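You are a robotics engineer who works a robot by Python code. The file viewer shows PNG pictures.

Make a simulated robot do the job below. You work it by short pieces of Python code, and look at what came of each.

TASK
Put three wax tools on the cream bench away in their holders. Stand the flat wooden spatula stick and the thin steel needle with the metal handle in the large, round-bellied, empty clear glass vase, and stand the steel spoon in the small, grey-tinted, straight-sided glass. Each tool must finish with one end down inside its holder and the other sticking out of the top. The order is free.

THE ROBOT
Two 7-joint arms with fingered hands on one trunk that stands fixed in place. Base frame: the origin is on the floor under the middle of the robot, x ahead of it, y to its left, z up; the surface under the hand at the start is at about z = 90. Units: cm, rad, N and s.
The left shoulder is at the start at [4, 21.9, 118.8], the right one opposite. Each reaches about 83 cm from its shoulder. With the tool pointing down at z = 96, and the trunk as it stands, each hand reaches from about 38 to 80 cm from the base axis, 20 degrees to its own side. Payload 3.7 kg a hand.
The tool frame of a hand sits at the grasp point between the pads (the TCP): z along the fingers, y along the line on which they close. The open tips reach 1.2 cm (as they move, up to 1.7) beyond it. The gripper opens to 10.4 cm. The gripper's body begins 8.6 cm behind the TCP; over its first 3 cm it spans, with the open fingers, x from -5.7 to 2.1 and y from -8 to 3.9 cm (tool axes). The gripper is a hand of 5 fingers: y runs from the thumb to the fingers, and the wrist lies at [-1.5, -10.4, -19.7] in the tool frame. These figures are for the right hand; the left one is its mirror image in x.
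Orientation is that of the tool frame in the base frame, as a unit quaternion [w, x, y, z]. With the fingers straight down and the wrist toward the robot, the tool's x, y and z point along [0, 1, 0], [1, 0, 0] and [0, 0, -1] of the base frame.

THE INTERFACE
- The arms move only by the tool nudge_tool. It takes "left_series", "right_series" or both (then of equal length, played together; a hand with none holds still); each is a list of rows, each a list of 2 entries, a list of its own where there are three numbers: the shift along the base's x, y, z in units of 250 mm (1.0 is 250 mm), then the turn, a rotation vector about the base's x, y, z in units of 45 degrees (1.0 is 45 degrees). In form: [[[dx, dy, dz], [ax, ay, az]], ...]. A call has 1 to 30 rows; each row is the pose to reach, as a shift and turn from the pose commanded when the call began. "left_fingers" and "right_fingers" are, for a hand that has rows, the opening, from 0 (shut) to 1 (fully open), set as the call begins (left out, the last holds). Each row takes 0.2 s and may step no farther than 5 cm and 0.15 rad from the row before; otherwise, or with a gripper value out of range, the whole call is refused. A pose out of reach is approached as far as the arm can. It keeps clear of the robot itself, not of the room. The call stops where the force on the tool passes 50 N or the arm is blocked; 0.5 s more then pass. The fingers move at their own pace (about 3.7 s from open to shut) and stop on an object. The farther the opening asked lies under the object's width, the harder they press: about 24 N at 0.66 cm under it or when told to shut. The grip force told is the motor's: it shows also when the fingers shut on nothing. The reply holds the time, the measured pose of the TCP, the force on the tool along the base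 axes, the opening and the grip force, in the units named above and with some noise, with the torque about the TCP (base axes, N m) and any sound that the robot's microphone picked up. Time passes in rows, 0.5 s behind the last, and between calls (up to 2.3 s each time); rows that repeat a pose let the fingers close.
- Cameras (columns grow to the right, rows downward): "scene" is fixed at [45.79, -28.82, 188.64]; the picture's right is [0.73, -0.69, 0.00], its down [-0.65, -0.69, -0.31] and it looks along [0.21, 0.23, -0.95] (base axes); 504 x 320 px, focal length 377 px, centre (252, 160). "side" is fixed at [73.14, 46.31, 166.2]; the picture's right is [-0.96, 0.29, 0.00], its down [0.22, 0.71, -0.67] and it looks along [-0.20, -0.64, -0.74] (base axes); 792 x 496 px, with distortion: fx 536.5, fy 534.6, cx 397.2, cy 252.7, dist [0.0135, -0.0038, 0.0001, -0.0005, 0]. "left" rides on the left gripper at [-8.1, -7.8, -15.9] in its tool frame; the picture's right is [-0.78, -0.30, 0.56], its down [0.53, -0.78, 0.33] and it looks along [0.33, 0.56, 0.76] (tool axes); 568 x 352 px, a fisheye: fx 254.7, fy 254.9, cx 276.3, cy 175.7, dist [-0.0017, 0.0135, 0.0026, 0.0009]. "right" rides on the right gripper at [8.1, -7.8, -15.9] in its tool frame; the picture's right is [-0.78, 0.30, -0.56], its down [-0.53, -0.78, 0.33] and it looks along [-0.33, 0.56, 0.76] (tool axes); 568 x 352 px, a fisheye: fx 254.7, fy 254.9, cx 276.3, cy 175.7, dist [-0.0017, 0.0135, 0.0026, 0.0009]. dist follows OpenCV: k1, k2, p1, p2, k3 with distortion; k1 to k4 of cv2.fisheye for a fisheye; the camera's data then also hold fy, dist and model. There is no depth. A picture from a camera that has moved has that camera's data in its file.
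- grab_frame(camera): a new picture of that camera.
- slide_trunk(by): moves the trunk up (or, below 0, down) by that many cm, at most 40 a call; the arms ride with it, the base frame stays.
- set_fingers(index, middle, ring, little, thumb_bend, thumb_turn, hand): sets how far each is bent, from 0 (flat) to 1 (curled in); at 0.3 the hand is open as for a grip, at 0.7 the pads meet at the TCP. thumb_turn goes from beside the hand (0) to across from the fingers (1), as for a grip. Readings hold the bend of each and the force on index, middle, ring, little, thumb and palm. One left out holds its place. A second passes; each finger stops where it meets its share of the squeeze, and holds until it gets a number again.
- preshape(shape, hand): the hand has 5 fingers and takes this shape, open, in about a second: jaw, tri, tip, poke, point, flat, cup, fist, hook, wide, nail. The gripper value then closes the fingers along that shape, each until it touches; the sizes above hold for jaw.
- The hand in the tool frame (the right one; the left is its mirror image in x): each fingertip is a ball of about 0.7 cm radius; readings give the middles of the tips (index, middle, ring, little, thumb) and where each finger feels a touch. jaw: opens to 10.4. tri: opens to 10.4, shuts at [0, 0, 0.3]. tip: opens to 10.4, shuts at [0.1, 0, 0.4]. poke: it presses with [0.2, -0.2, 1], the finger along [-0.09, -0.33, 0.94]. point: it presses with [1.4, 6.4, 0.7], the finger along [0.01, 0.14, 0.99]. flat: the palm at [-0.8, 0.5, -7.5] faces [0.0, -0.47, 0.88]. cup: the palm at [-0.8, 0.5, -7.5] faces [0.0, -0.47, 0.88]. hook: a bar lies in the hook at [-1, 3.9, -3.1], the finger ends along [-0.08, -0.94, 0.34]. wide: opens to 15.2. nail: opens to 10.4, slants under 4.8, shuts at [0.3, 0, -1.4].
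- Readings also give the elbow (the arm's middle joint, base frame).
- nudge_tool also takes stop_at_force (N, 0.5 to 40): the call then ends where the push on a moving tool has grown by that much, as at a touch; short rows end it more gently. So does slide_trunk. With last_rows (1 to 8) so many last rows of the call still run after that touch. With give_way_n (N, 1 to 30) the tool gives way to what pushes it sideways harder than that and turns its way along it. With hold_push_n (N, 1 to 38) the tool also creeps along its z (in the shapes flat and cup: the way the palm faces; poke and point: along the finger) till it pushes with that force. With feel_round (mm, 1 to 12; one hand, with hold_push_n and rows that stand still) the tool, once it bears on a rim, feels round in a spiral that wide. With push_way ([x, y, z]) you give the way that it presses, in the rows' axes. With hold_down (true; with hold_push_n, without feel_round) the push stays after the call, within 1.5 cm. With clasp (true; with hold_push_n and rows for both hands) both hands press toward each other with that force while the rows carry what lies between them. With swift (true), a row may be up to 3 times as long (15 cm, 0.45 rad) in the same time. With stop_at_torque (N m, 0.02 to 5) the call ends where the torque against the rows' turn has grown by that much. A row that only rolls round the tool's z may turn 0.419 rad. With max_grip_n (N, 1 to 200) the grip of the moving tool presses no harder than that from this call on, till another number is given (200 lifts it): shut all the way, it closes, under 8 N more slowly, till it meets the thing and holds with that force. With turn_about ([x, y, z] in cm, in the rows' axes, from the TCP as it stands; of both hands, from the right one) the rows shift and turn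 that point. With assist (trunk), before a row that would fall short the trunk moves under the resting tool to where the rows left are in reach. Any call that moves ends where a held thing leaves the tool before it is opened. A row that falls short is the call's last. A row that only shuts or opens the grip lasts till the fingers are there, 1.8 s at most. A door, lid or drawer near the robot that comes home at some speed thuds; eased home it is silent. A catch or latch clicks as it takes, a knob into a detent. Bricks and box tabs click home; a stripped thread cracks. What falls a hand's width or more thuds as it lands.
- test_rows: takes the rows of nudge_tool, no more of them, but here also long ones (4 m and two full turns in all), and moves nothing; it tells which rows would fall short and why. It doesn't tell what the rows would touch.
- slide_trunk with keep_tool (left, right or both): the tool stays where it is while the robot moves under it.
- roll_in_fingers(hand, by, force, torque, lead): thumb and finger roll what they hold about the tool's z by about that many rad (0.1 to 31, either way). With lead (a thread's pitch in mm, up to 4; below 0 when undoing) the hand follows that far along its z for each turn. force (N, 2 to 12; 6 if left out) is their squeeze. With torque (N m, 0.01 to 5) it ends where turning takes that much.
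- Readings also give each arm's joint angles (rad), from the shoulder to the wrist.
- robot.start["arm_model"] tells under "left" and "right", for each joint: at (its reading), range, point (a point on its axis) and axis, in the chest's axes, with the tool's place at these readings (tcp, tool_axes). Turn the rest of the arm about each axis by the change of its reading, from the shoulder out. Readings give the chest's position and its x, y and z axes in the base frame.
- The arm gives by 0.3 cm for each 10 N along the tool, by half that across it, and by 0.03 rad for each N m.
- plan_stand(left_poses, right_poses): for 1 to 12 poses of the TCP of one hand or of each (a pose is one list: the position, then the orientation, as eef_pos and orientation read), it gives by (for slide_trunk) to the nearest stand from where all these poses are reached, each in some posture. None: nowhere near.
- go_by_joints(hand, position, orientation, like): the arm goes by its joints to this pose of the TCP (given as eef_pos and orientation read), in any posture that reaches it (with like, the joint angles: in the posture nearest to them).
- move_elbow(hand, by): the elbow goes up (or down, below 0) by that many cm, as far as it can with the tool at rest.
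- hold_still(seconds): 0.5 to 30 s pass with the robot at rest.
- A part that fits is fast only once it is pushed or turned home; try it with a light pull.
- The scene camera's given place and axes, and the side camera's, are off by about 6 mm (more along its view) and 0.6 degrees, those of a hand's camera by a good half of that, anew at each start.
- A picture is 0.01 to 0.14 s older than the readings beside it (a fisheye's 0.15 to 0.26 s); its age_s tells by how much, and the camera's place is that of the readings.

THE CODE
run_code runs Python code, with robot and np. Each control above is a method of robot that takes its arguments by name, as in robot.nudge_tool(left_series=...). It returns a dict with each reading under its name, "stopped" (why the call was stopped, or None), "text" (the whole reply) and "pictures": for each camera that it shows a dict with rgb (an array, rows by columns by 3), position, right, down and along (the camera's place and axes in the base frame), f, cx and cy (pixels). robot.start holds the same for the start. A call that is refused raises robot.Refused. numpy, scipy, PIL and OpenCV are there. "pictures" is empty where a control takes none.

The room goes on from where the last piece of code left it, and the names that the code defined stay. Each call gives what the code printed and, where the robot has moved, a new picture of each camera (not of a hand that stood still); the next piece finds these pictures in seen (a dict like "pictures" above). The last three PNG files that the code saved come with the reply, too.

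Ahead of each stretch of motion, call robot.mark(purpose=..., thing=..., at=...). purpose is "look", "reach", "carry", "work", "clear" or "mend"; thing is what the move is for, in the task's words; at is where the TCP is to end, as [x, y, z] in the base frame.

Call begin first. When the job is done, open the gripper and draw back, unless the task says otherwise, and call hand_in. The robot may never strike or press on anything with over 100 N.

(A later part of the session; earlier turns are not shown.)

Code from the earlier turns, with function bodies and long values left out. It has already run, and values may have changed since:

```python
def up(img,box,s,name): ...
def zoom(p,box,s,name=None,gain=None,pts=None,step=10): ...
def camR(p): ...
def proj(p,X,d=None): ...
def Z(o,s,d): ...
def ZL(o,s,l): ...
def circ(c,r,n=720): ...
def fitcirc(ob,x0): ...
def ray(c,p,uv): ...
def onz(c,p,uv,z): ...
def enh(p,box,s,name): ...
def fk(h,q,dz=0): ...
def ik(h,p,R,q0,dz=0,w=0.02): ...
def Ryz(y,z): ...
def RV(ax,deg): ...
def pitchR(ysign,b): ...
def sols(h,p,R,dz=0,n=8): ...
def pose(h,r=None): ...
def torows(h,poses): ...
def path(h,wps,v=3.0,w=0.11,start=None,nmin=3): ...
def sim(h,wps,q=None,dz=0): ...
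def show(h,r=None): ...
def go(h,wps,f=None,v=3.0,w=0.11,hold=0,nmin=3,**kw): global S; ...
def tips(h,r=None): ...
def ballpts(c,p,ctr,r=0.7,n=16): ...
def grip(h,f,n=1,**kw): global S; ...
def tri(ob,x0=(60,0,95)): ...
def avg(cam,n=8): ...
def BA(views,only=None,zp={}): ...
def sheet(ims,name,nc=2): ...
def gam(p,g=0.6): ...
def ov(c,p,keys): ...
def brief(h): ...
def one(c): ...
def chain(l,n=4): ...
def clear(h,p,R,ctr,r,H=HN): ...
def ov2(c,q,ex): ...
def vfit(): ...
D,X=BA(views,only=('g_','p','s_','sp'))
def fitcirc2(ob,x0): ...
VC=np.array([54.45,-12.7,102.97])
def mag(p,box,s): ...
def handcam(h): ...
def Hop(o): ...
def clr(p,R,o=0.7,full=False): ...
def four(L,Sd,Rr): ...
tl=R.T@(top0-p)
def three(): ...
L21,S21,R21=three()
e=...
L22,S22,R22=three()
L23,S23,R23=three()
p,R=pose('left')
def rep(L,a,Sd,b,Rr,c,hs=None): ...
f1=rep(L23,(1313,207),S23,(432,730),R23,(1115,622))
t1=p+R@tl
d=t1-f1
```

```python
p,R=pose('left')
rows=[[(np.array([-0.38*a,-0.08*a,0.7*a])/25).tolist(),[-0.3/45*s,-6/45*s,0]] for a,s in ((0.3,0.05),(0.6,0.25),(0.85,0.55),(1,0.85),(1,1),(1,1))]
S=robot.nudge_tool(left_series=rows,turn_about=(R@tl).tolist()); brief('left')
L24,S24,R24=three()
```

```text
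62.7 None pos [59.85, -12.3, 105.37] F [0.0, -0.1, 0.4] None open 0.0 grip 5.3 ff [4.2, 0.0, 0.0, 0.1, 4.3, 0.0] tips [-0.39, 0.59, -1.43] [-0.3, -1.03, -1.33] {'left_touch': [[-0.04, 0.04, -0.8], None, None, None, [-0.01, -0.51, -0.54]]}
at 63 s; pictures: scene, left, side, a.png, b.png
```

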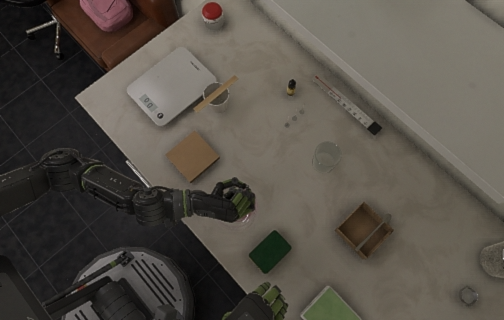

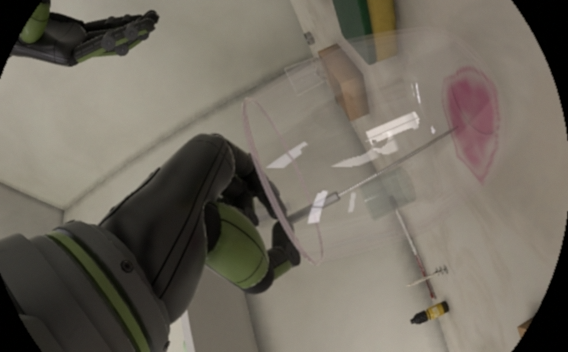

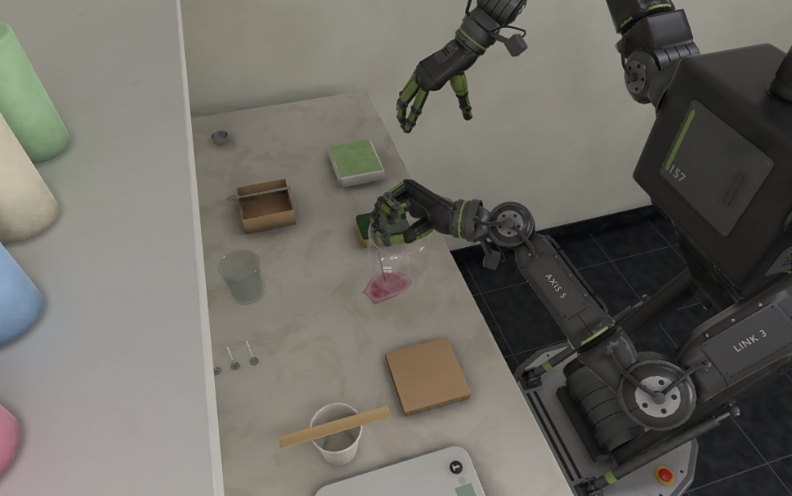

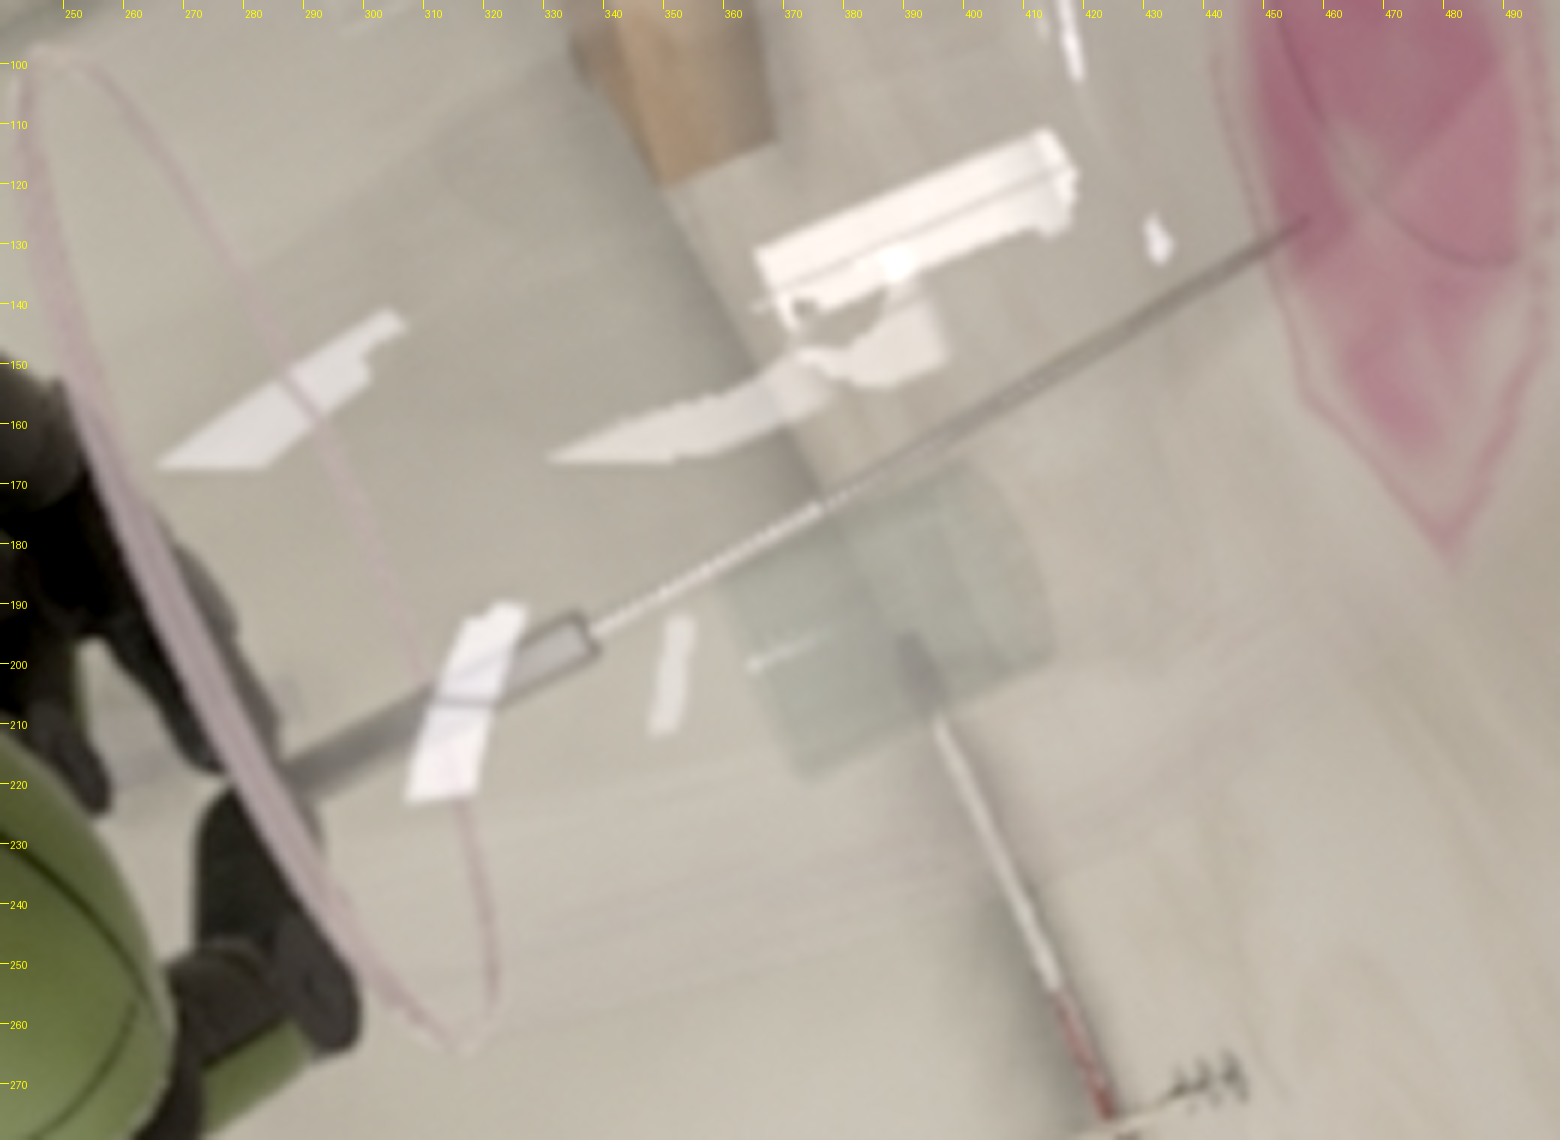

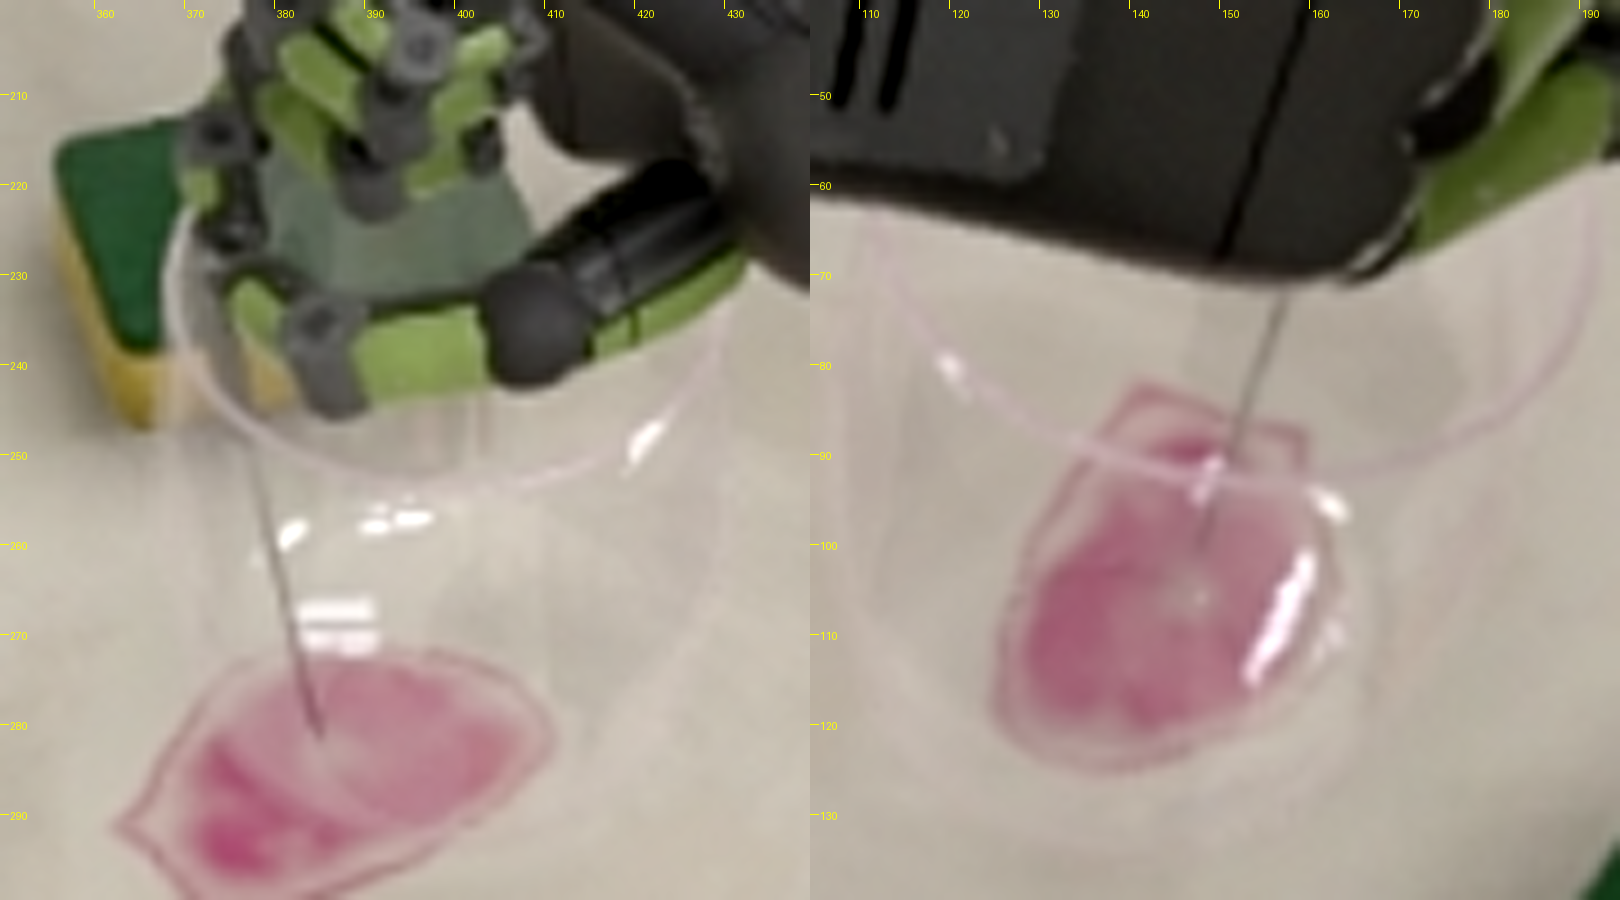

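```python
p,R=pose('left')
f1=rep(L24,(1316,215),S24,(322,742),R24,(1192,556))
t1=p+R@np.array([0.02,-0.24,-0.75]); d=t1-f1; c=(f1+d*(103.05-f1[2])/d[2])[:2]-VC[:2]
print(t1,'lean az',np.degrees(np.arctan2(d[1],d[0])),'tilt',np.degrees(np.arctan2(np.hypot(*d[:2]),d[2])),'r at rim',np.linalg.norm(c),np.degrees(np.arctan2(c[1],c[0])),'pitch',np.degrees(np.arcsin(-R[2,2])))
```

```text
foot [ 57.125 -12.543  90.624] 1.0
 fixed views only [ 57.171 -12.449  90.785] 0.0
[ 59.111 -12.079 105.528] lean az 13.150413223592038 tilt 7.790475588403505 r at rim 4.364674030076002 7.163393277189951 pitch 12.000595777234699
at 63 s; pictures: none, as the robot has not moved
```

```python
robot.mark(purpose='clear',thing='thin steel needle with the metal handle',at=[57,-11,109])
grip('left',0.065,n=2); brief('left')
L25,S25,R25=three()
```

```text
64.0 None pos [59.85, -12.3, 105.38] F [0.3, 0.6, -0.8] [-0.09, 0.19, -0.05] open 0.77 grip 0.0 ff [0.0, 0.0, 0.1, 0.1, 0.0, 0.1] tips [-0.37, 0.96, -1.28] [-0.17, -1.24, -1.5] {}
at 64 s; pictures: scene, left, side, a.png, b.png
```

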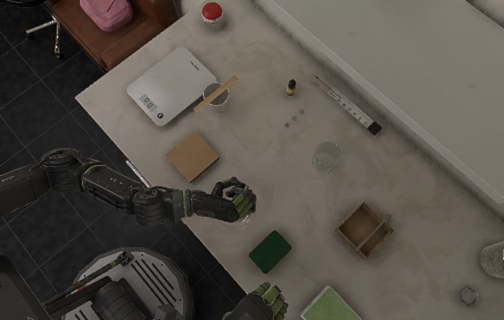

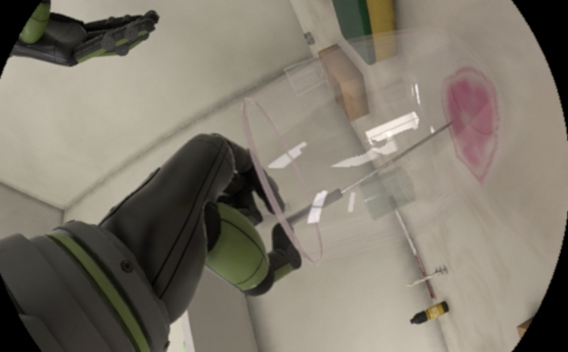

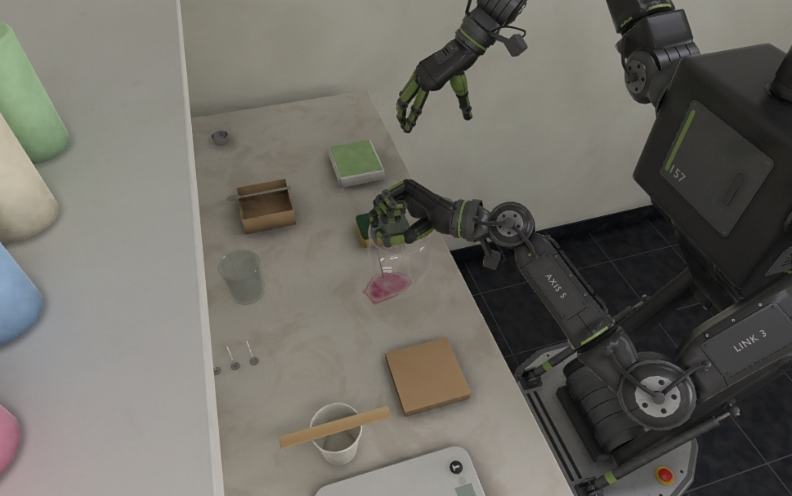

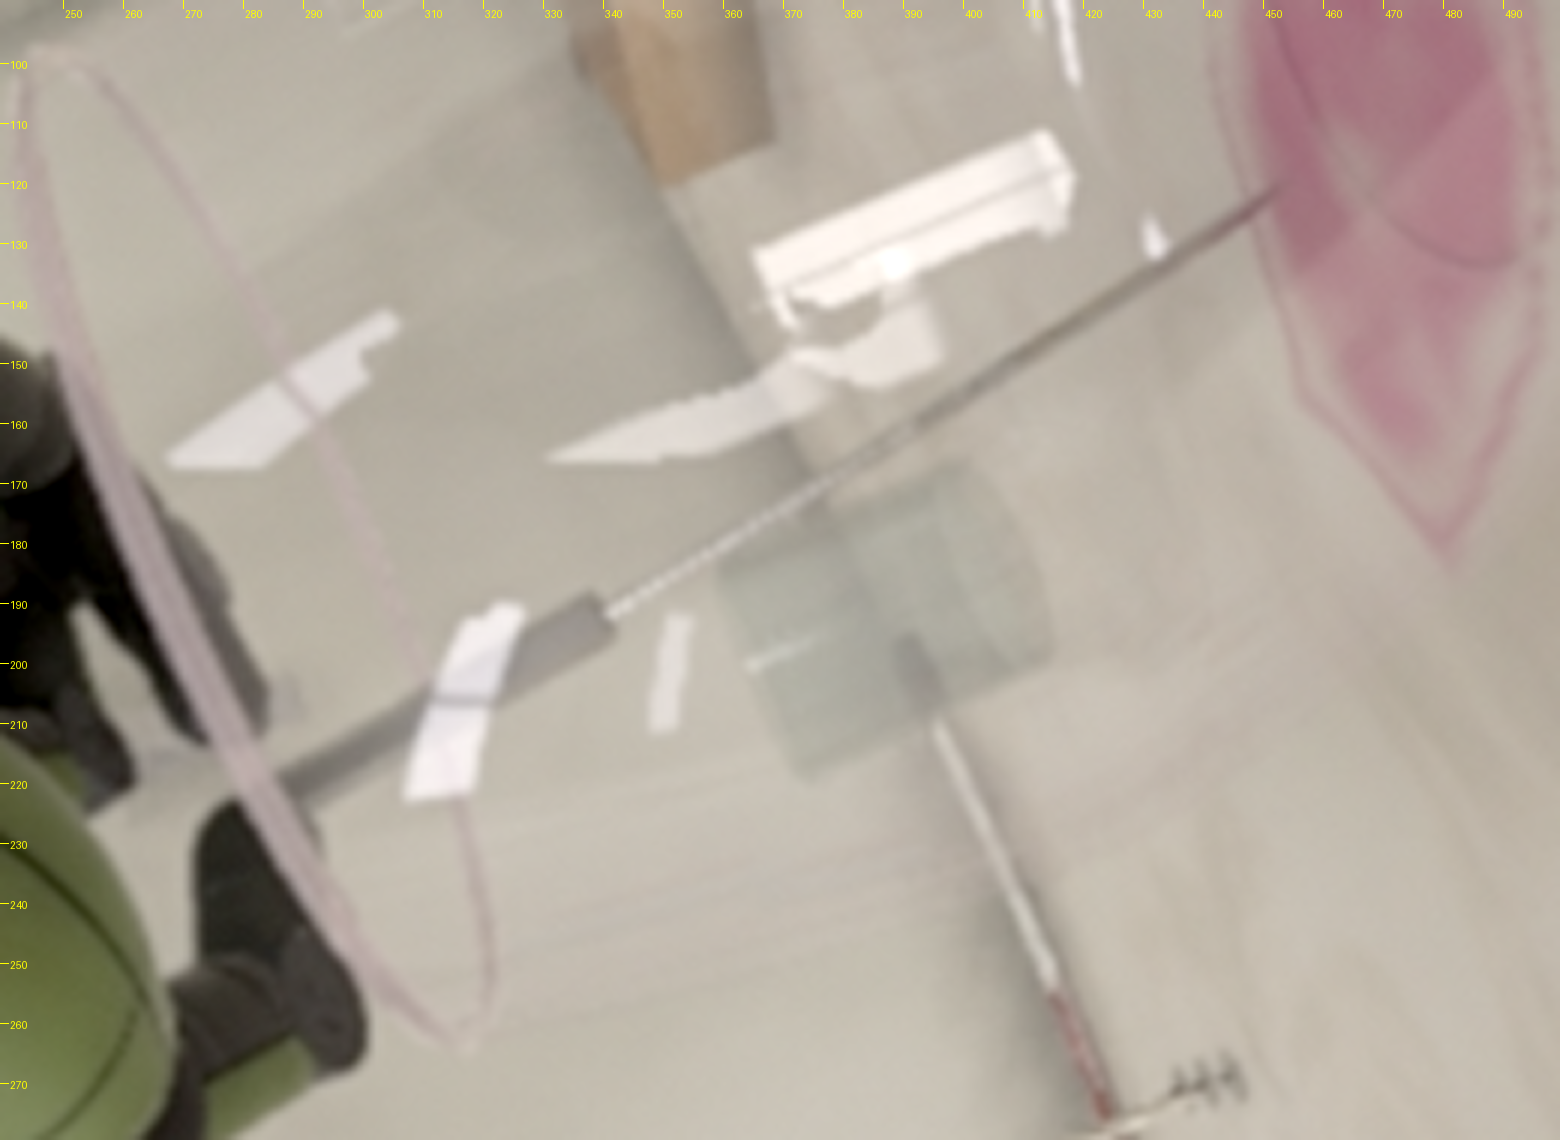

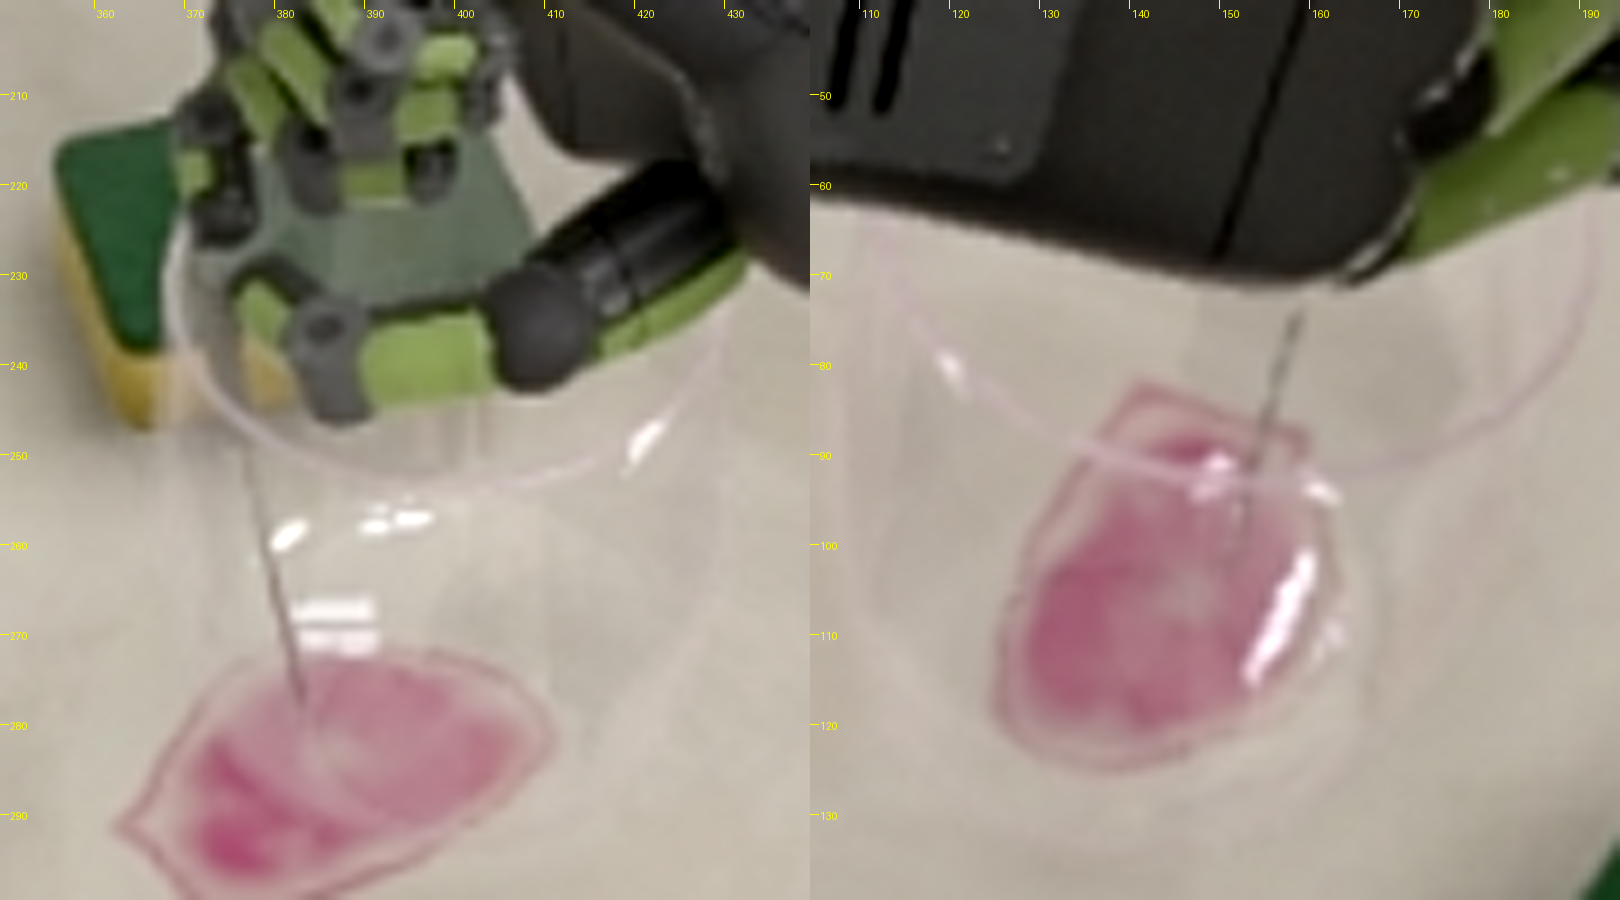

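```python
p,R=pose('left')
L25=avg('left',8); S25=avg('side',10); C25=avg('scene',8); R25=avg('right',8)
f1=rep(L25,(1290,178),S25,(305,720),R25,(1230,575))
hs,e=tri([('left',L25,ZL((240,90),6,[(606,614)])[0]),('side',S25,ZL((350,200),9,[(243,440)])[0])]); print(hs,e)
d=(hs-f1)/np.linalg.norm(hs-f1); t1=f1+14.9*d; c=(f1+d*(103.05-f1[2])/d[2])[:2]-VC[:2]
print(t1,R.T@(t1-p),'lean az',np.degrees(np.arctan2(d[1],d[0])),'tilt',np.degrees(np.arccos(d[2])),'r at rim',np.linalg.norm(c),np.degrees(np.arctan2(c[1],c[0])))
sheet([zoom(gam(L25),(255,185,335,265),10,gain=(0.5,99.9),pts=proj(L25,[t1],D['left'])),zoom(gam(S25,0.5),(358,212,398,252),20,gain=(0.5,99.9),pts=proj(S25,[t1],D['side'])),zoom(gam(C25),(225,170,265,210),20,gain=(0.5,99.9),pts=proj(C25,[t1],D['scene'])),zoom(gam(R25),(125,65,175,115),16,gain=(0.5,99.9))],'a.png')
```

```text
foot [ 57.328 -13.245  90.485] 0.8
 fixed views only [ 57.339 -13.217  90.674] 0.2
[ 58.563 -12.374 100.323] 0.2
[ 59.177 -11.942 105.212] [-0.273 -0.397 -0.614] lean az 35.183090587798254 tilt 8.73396329446684 r at rim 4.491355662744338 7.252098310210041
at 64 s; pictures: a.png
```

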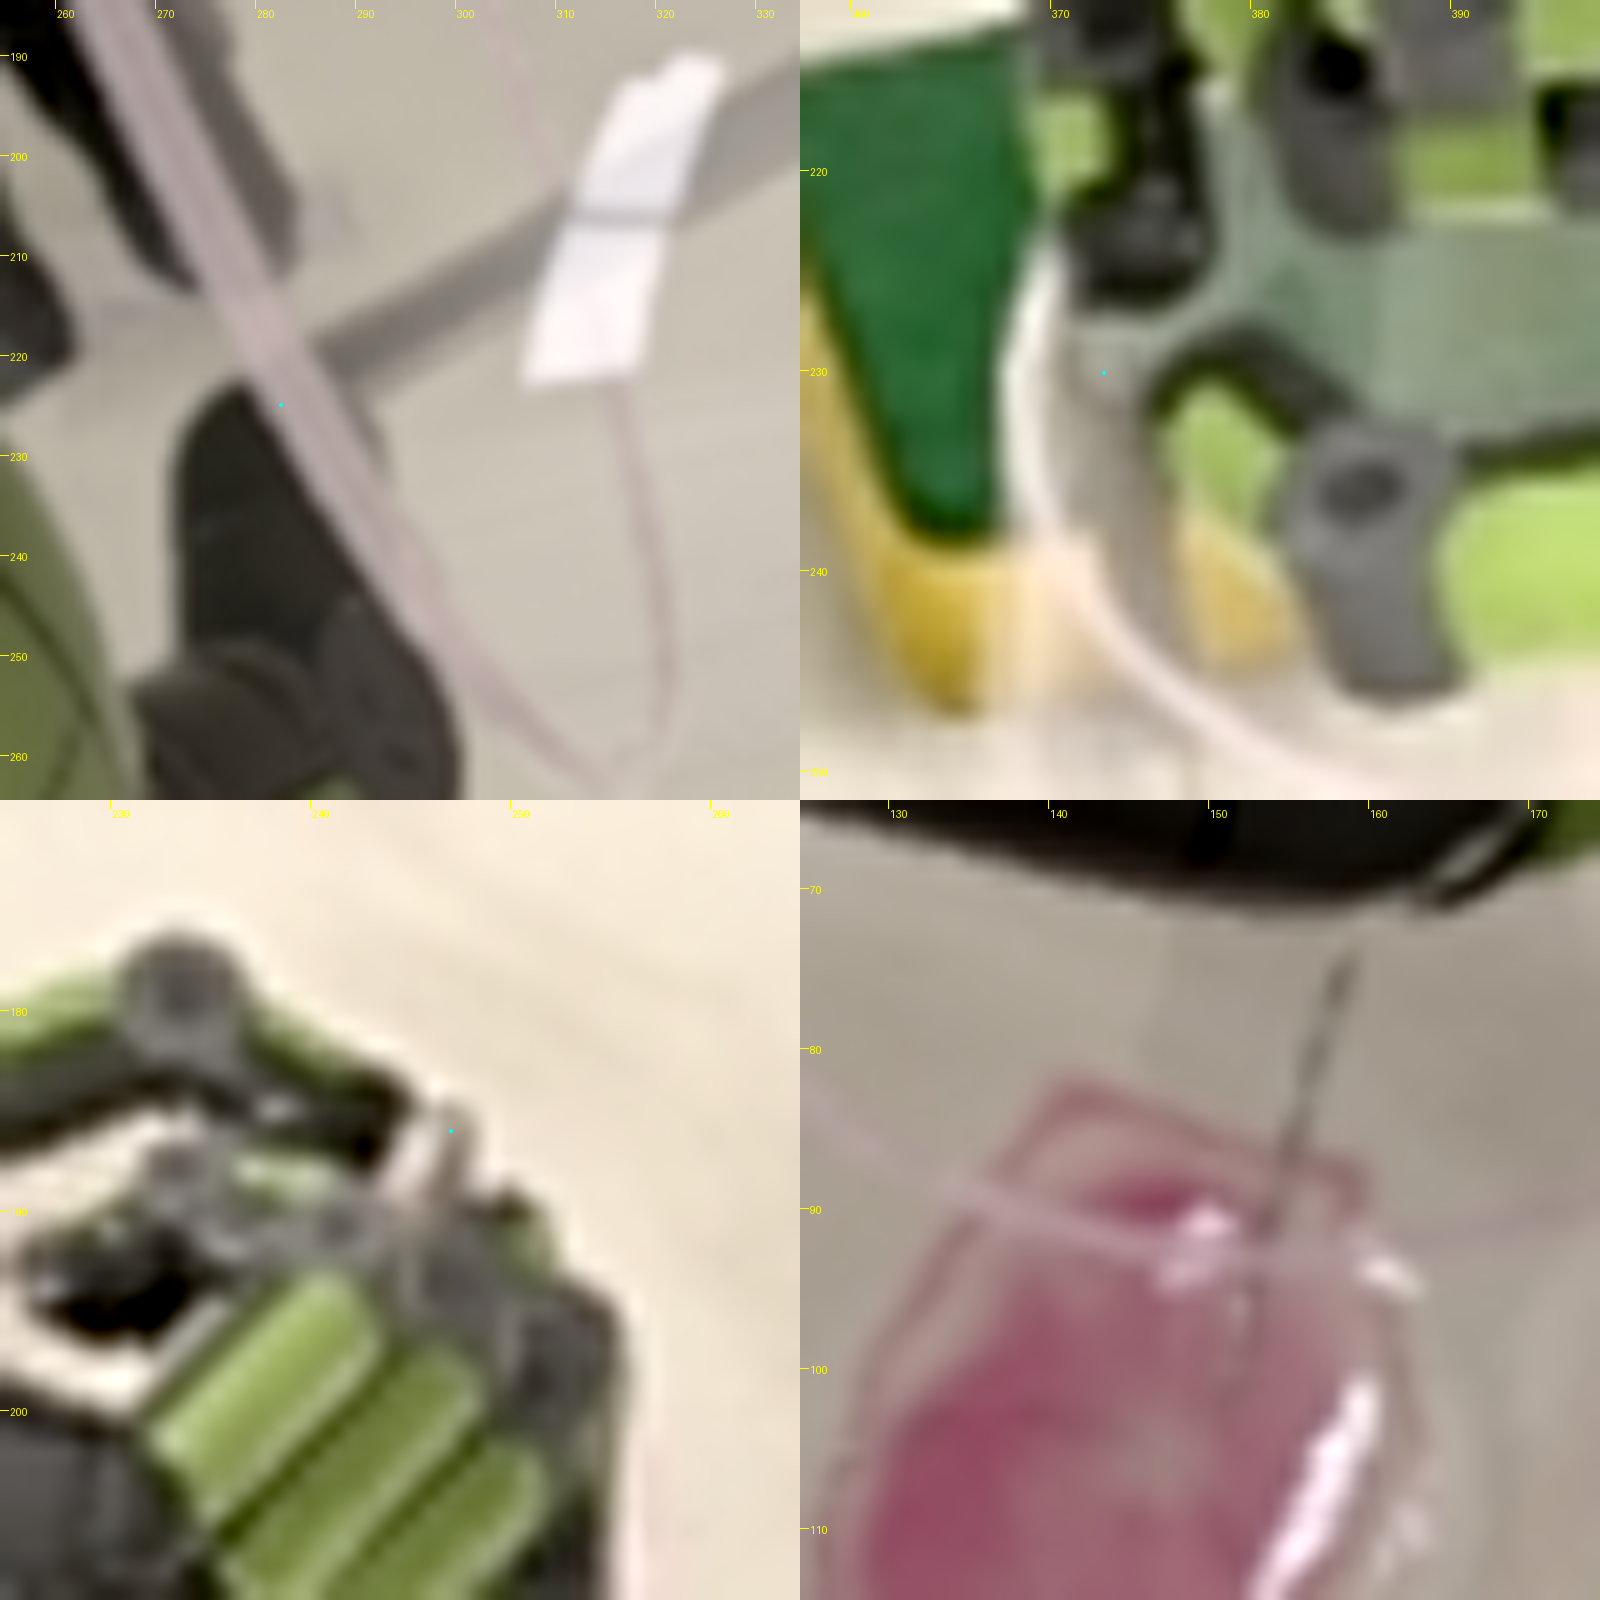

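```python
grip('left',0.125,n=1); brief('left')
def topview():
    L=avg('left',3); Sd=avg('side',4); C=avg('scene',4); Rr=avg('right',4)
    sheet([zoom(gam(L),(255,185,335,265),10,gain=(0.5,99.9),pts=proj(L,[t1],D['left'])),zoom(gam(Sd,0.5),(355,210,435,290),10,gain=(0.5,99.9),pts=proj(Sd,[t1,f1],D['side'])),zoom(gam(C),(225,170,265,210),20,gain=(0.5,99.9),pts=proj(C,[t1],D['scene'])),zoom(gam(Rr),(125,65,175,115),16,gain=(0.5,99.9),pts=proj(Rr,[f1],D['right']))],'a.png'); return L,Sd,C,Rr
L26,S26,C26,R26=topview()
```

```text
64.6 None pos [59.85, -12.3, 105.37] F [0.3, 0.2, 0.0] [0.06, 0.0, -0.2] open 1.25 grip 0.1 ff [0.0, 0.0, 0.1, 0.0, 0.1, 0.1] tips [-0.29, 1.39, -1.32] [-0.2, -1.33, -1.53] {}
at 65 s; pictures: scene, left, side, a.png
```

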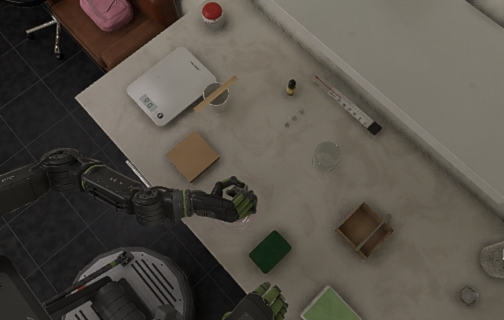

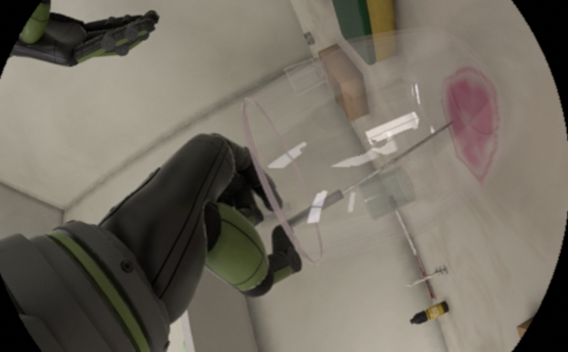

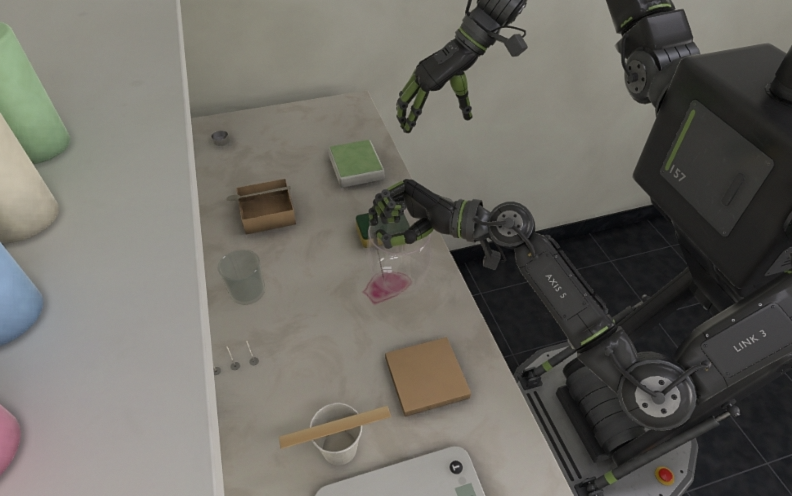

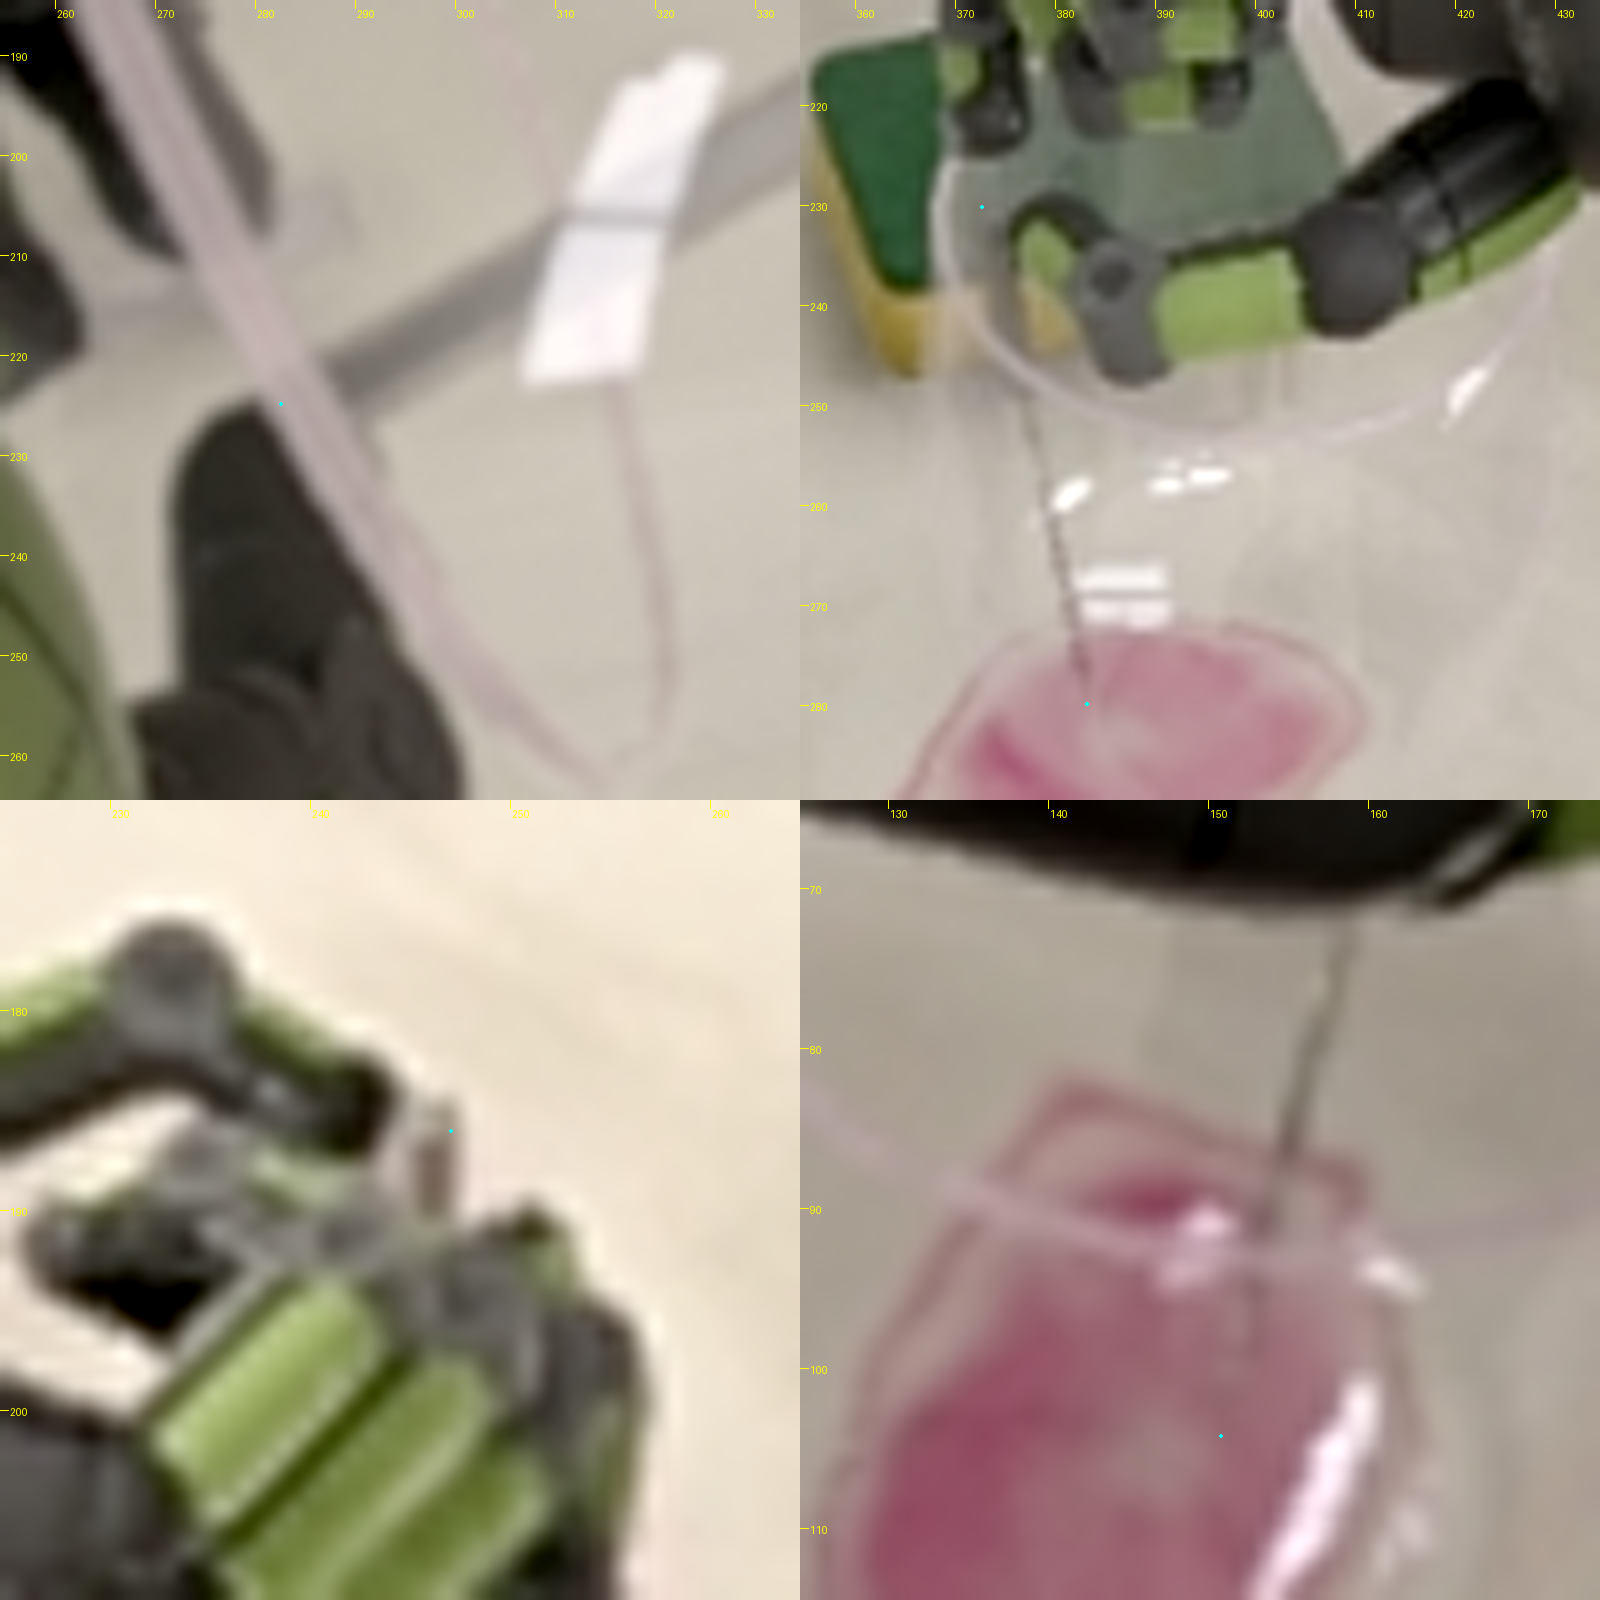

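```python
robot.mark(purpose='mend',thing='thin steel needle with the metal handle',at=[60.05,-14.15,105.0])
rows=[[(np.array([0.25*a,-y,-0.35*a])/25).tolist(),[0,0,0]] for a,y in ((0.5,0.1),(1,0.3),(1,0.6),(1,0.9),(1,1.2),(1,1.5),(1,1.7),(1,1.85),(1,1.85))]
S=robot.nudge_tool(left_series=rows); brief('left')
L27,S27,C27,R27=topview()
```

```text
66.7 None pos [60.29, -14.2, 104.91] F [-0.9, -0.5, -0.1] None open 1.28 grip 0.1 ff [0.0, 0.0, 0.0, 0.0, 0.0, 0.0] tips [-0.29, 1.39, -1.32] [-0.2, -1.33, -1.53] {}
at 67 s; pictures: scene, left, side, a.png
```

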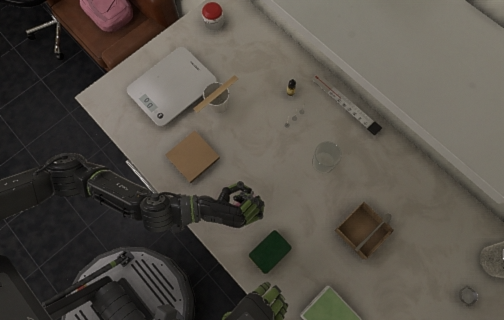

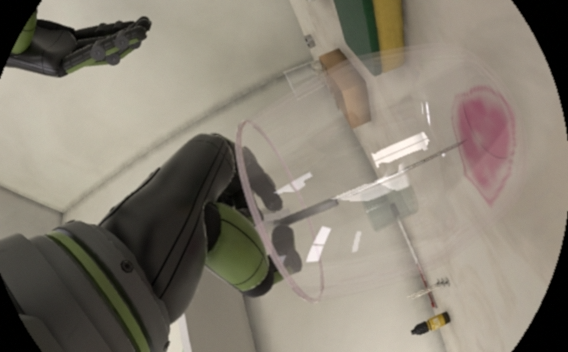

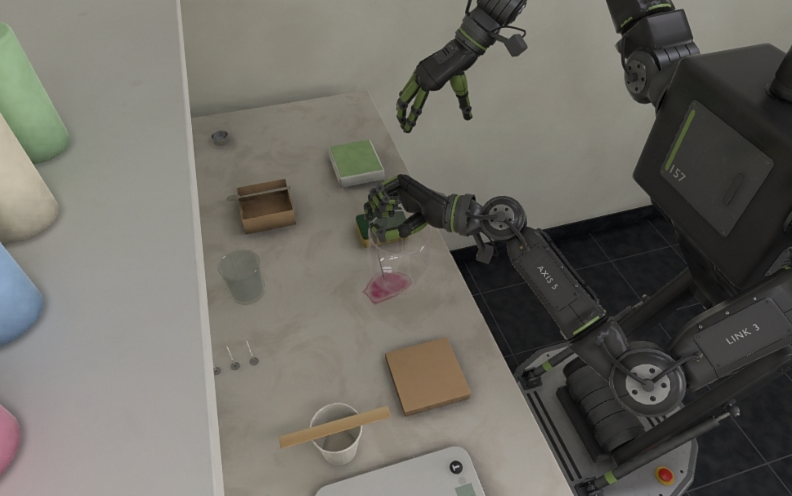

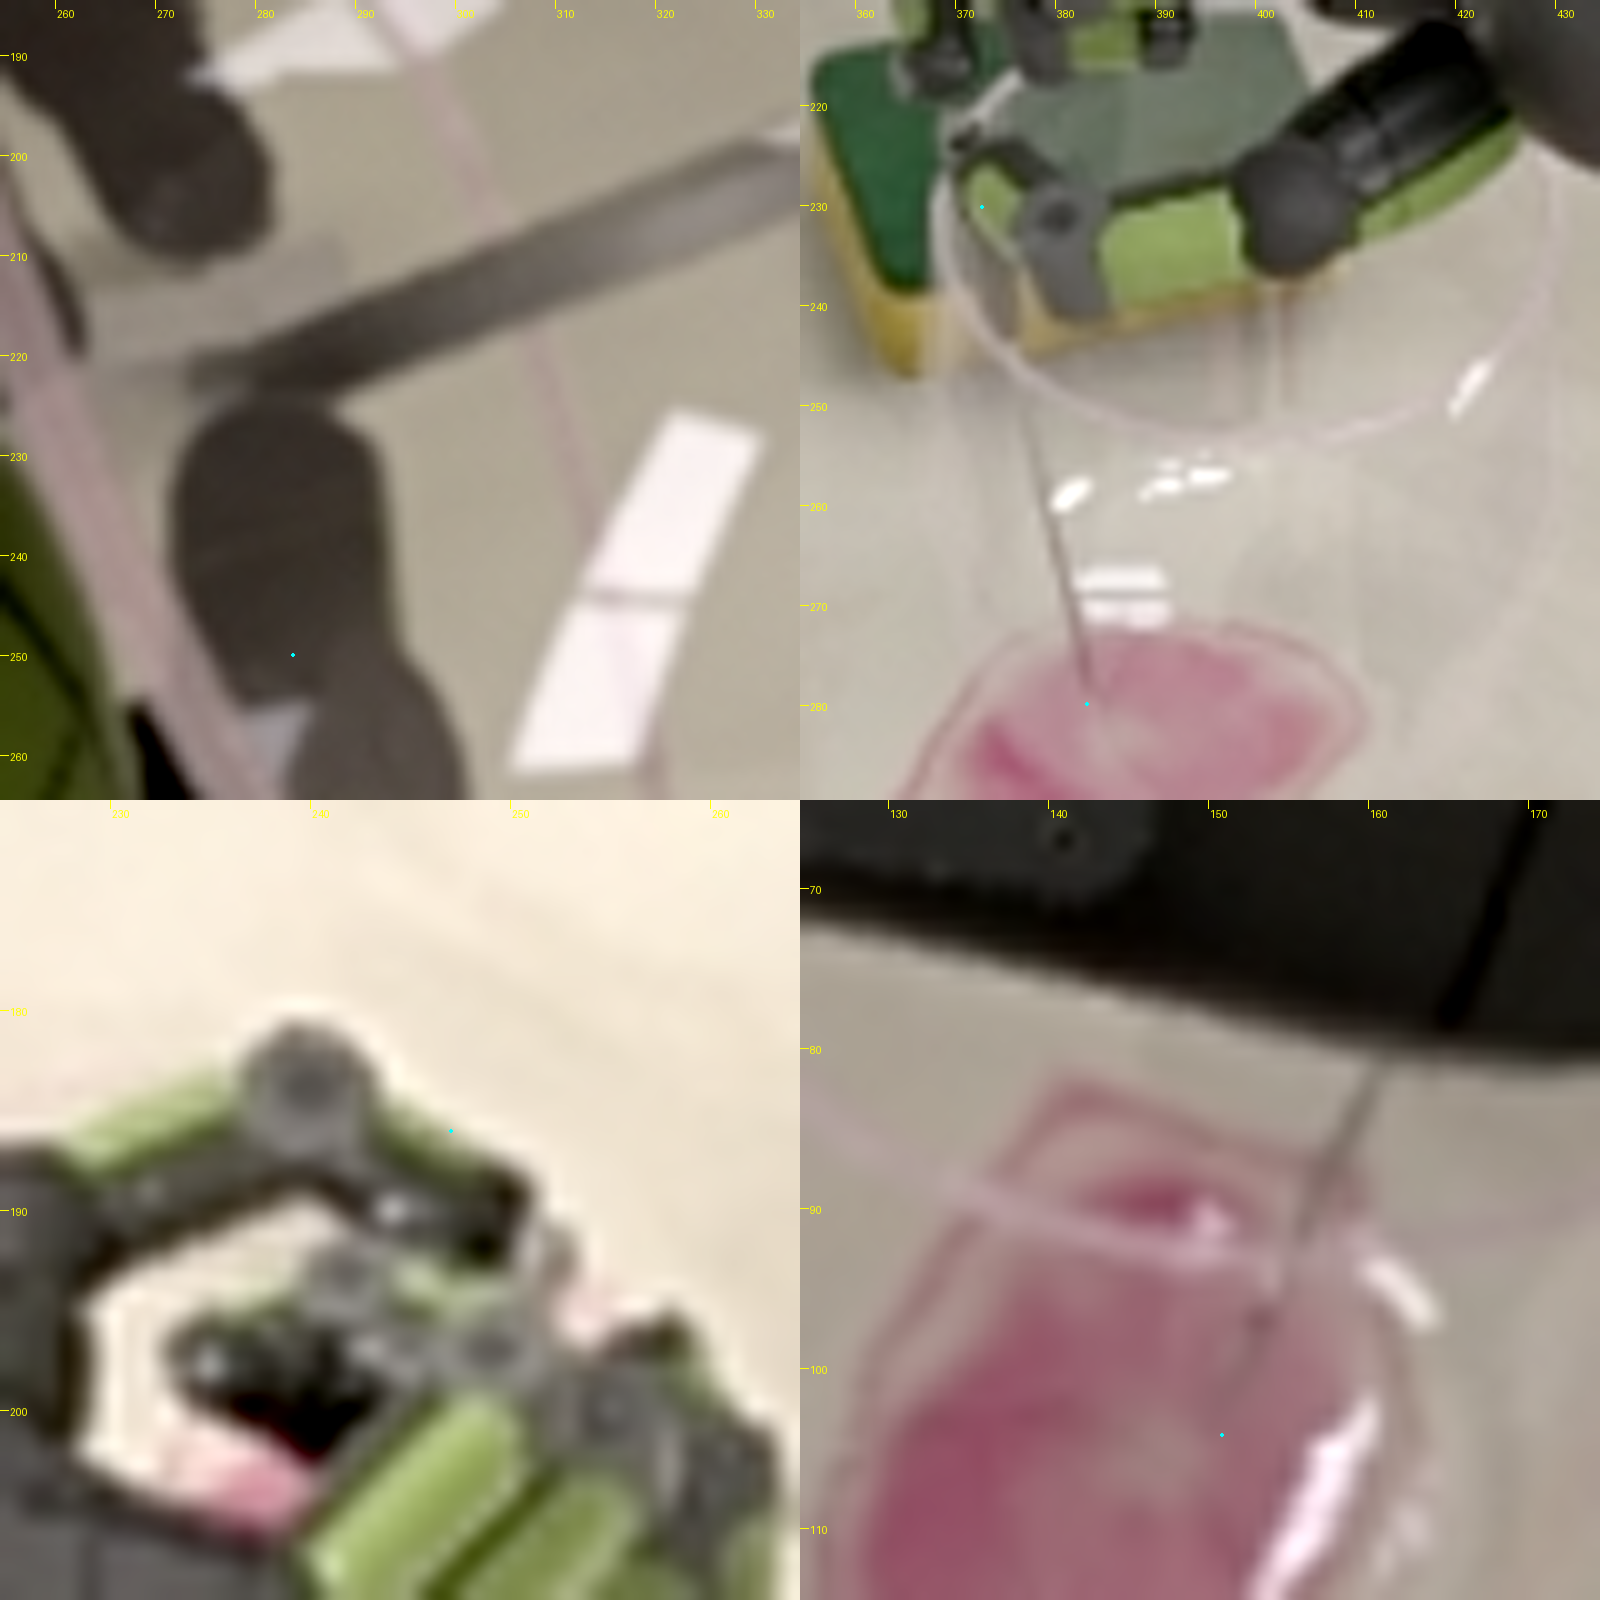

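```python
def nrep(t):
    d=(t-f1); c=(f1+d*(103.05-f1[2])/d[2])[:2]-VC[:2]; p,R=pose('left')
    print(t,R.T@(t-p),'lean az',np.degrees(np.arctan2(d[1],d[0])),'tilt',np.degrees(np.arctan2(np.hypot(*d[:2]),d[2])),'r at rim',np.linalg.norm(c),np.degrees(np.arctan2(c[1],c[0])))
t1,e=tri([('left',L27,(274.3,224.0)),('scene',C27,(251.8,192.0)),('side',S27,(370.7,223.3))]); print(e); nrep(t1)
robot.mark(purpose='clear',thing='thin steel needle with the metal handle',at=[57,-11,109])
S=robot.nudge_tool(left_series=[[(np.array([-0.15,0.42,0])*s/25).tolist(),[0,0,0]] for s in (0.3,0.65,1,1,1)]); brief('left')
L28,S28,C28,R28=topview()
```

```text
1.9
[ 58.91  -13.894 105.257] [ 0.076 -0.337 -1.414] lean az -22.298482445817115 tilt 6.603098470629851 r at rim 4.3636555169276905 -14.562372968515586
68.0 None pos [60.05, -13.7, 105.07] F [-0.3, 0.1, -0.3] [0.16, 0.17, -0.02] open 1.28 grip 0.0 ff [0.0, 0.0, 0.1, 0.0, 0.0, 0.1] tips [-0.29, 1.39, -1.32] [-0.2, -1.33, -1.53] {}
at 68 s; pictures: scene, left, side, a.png
```

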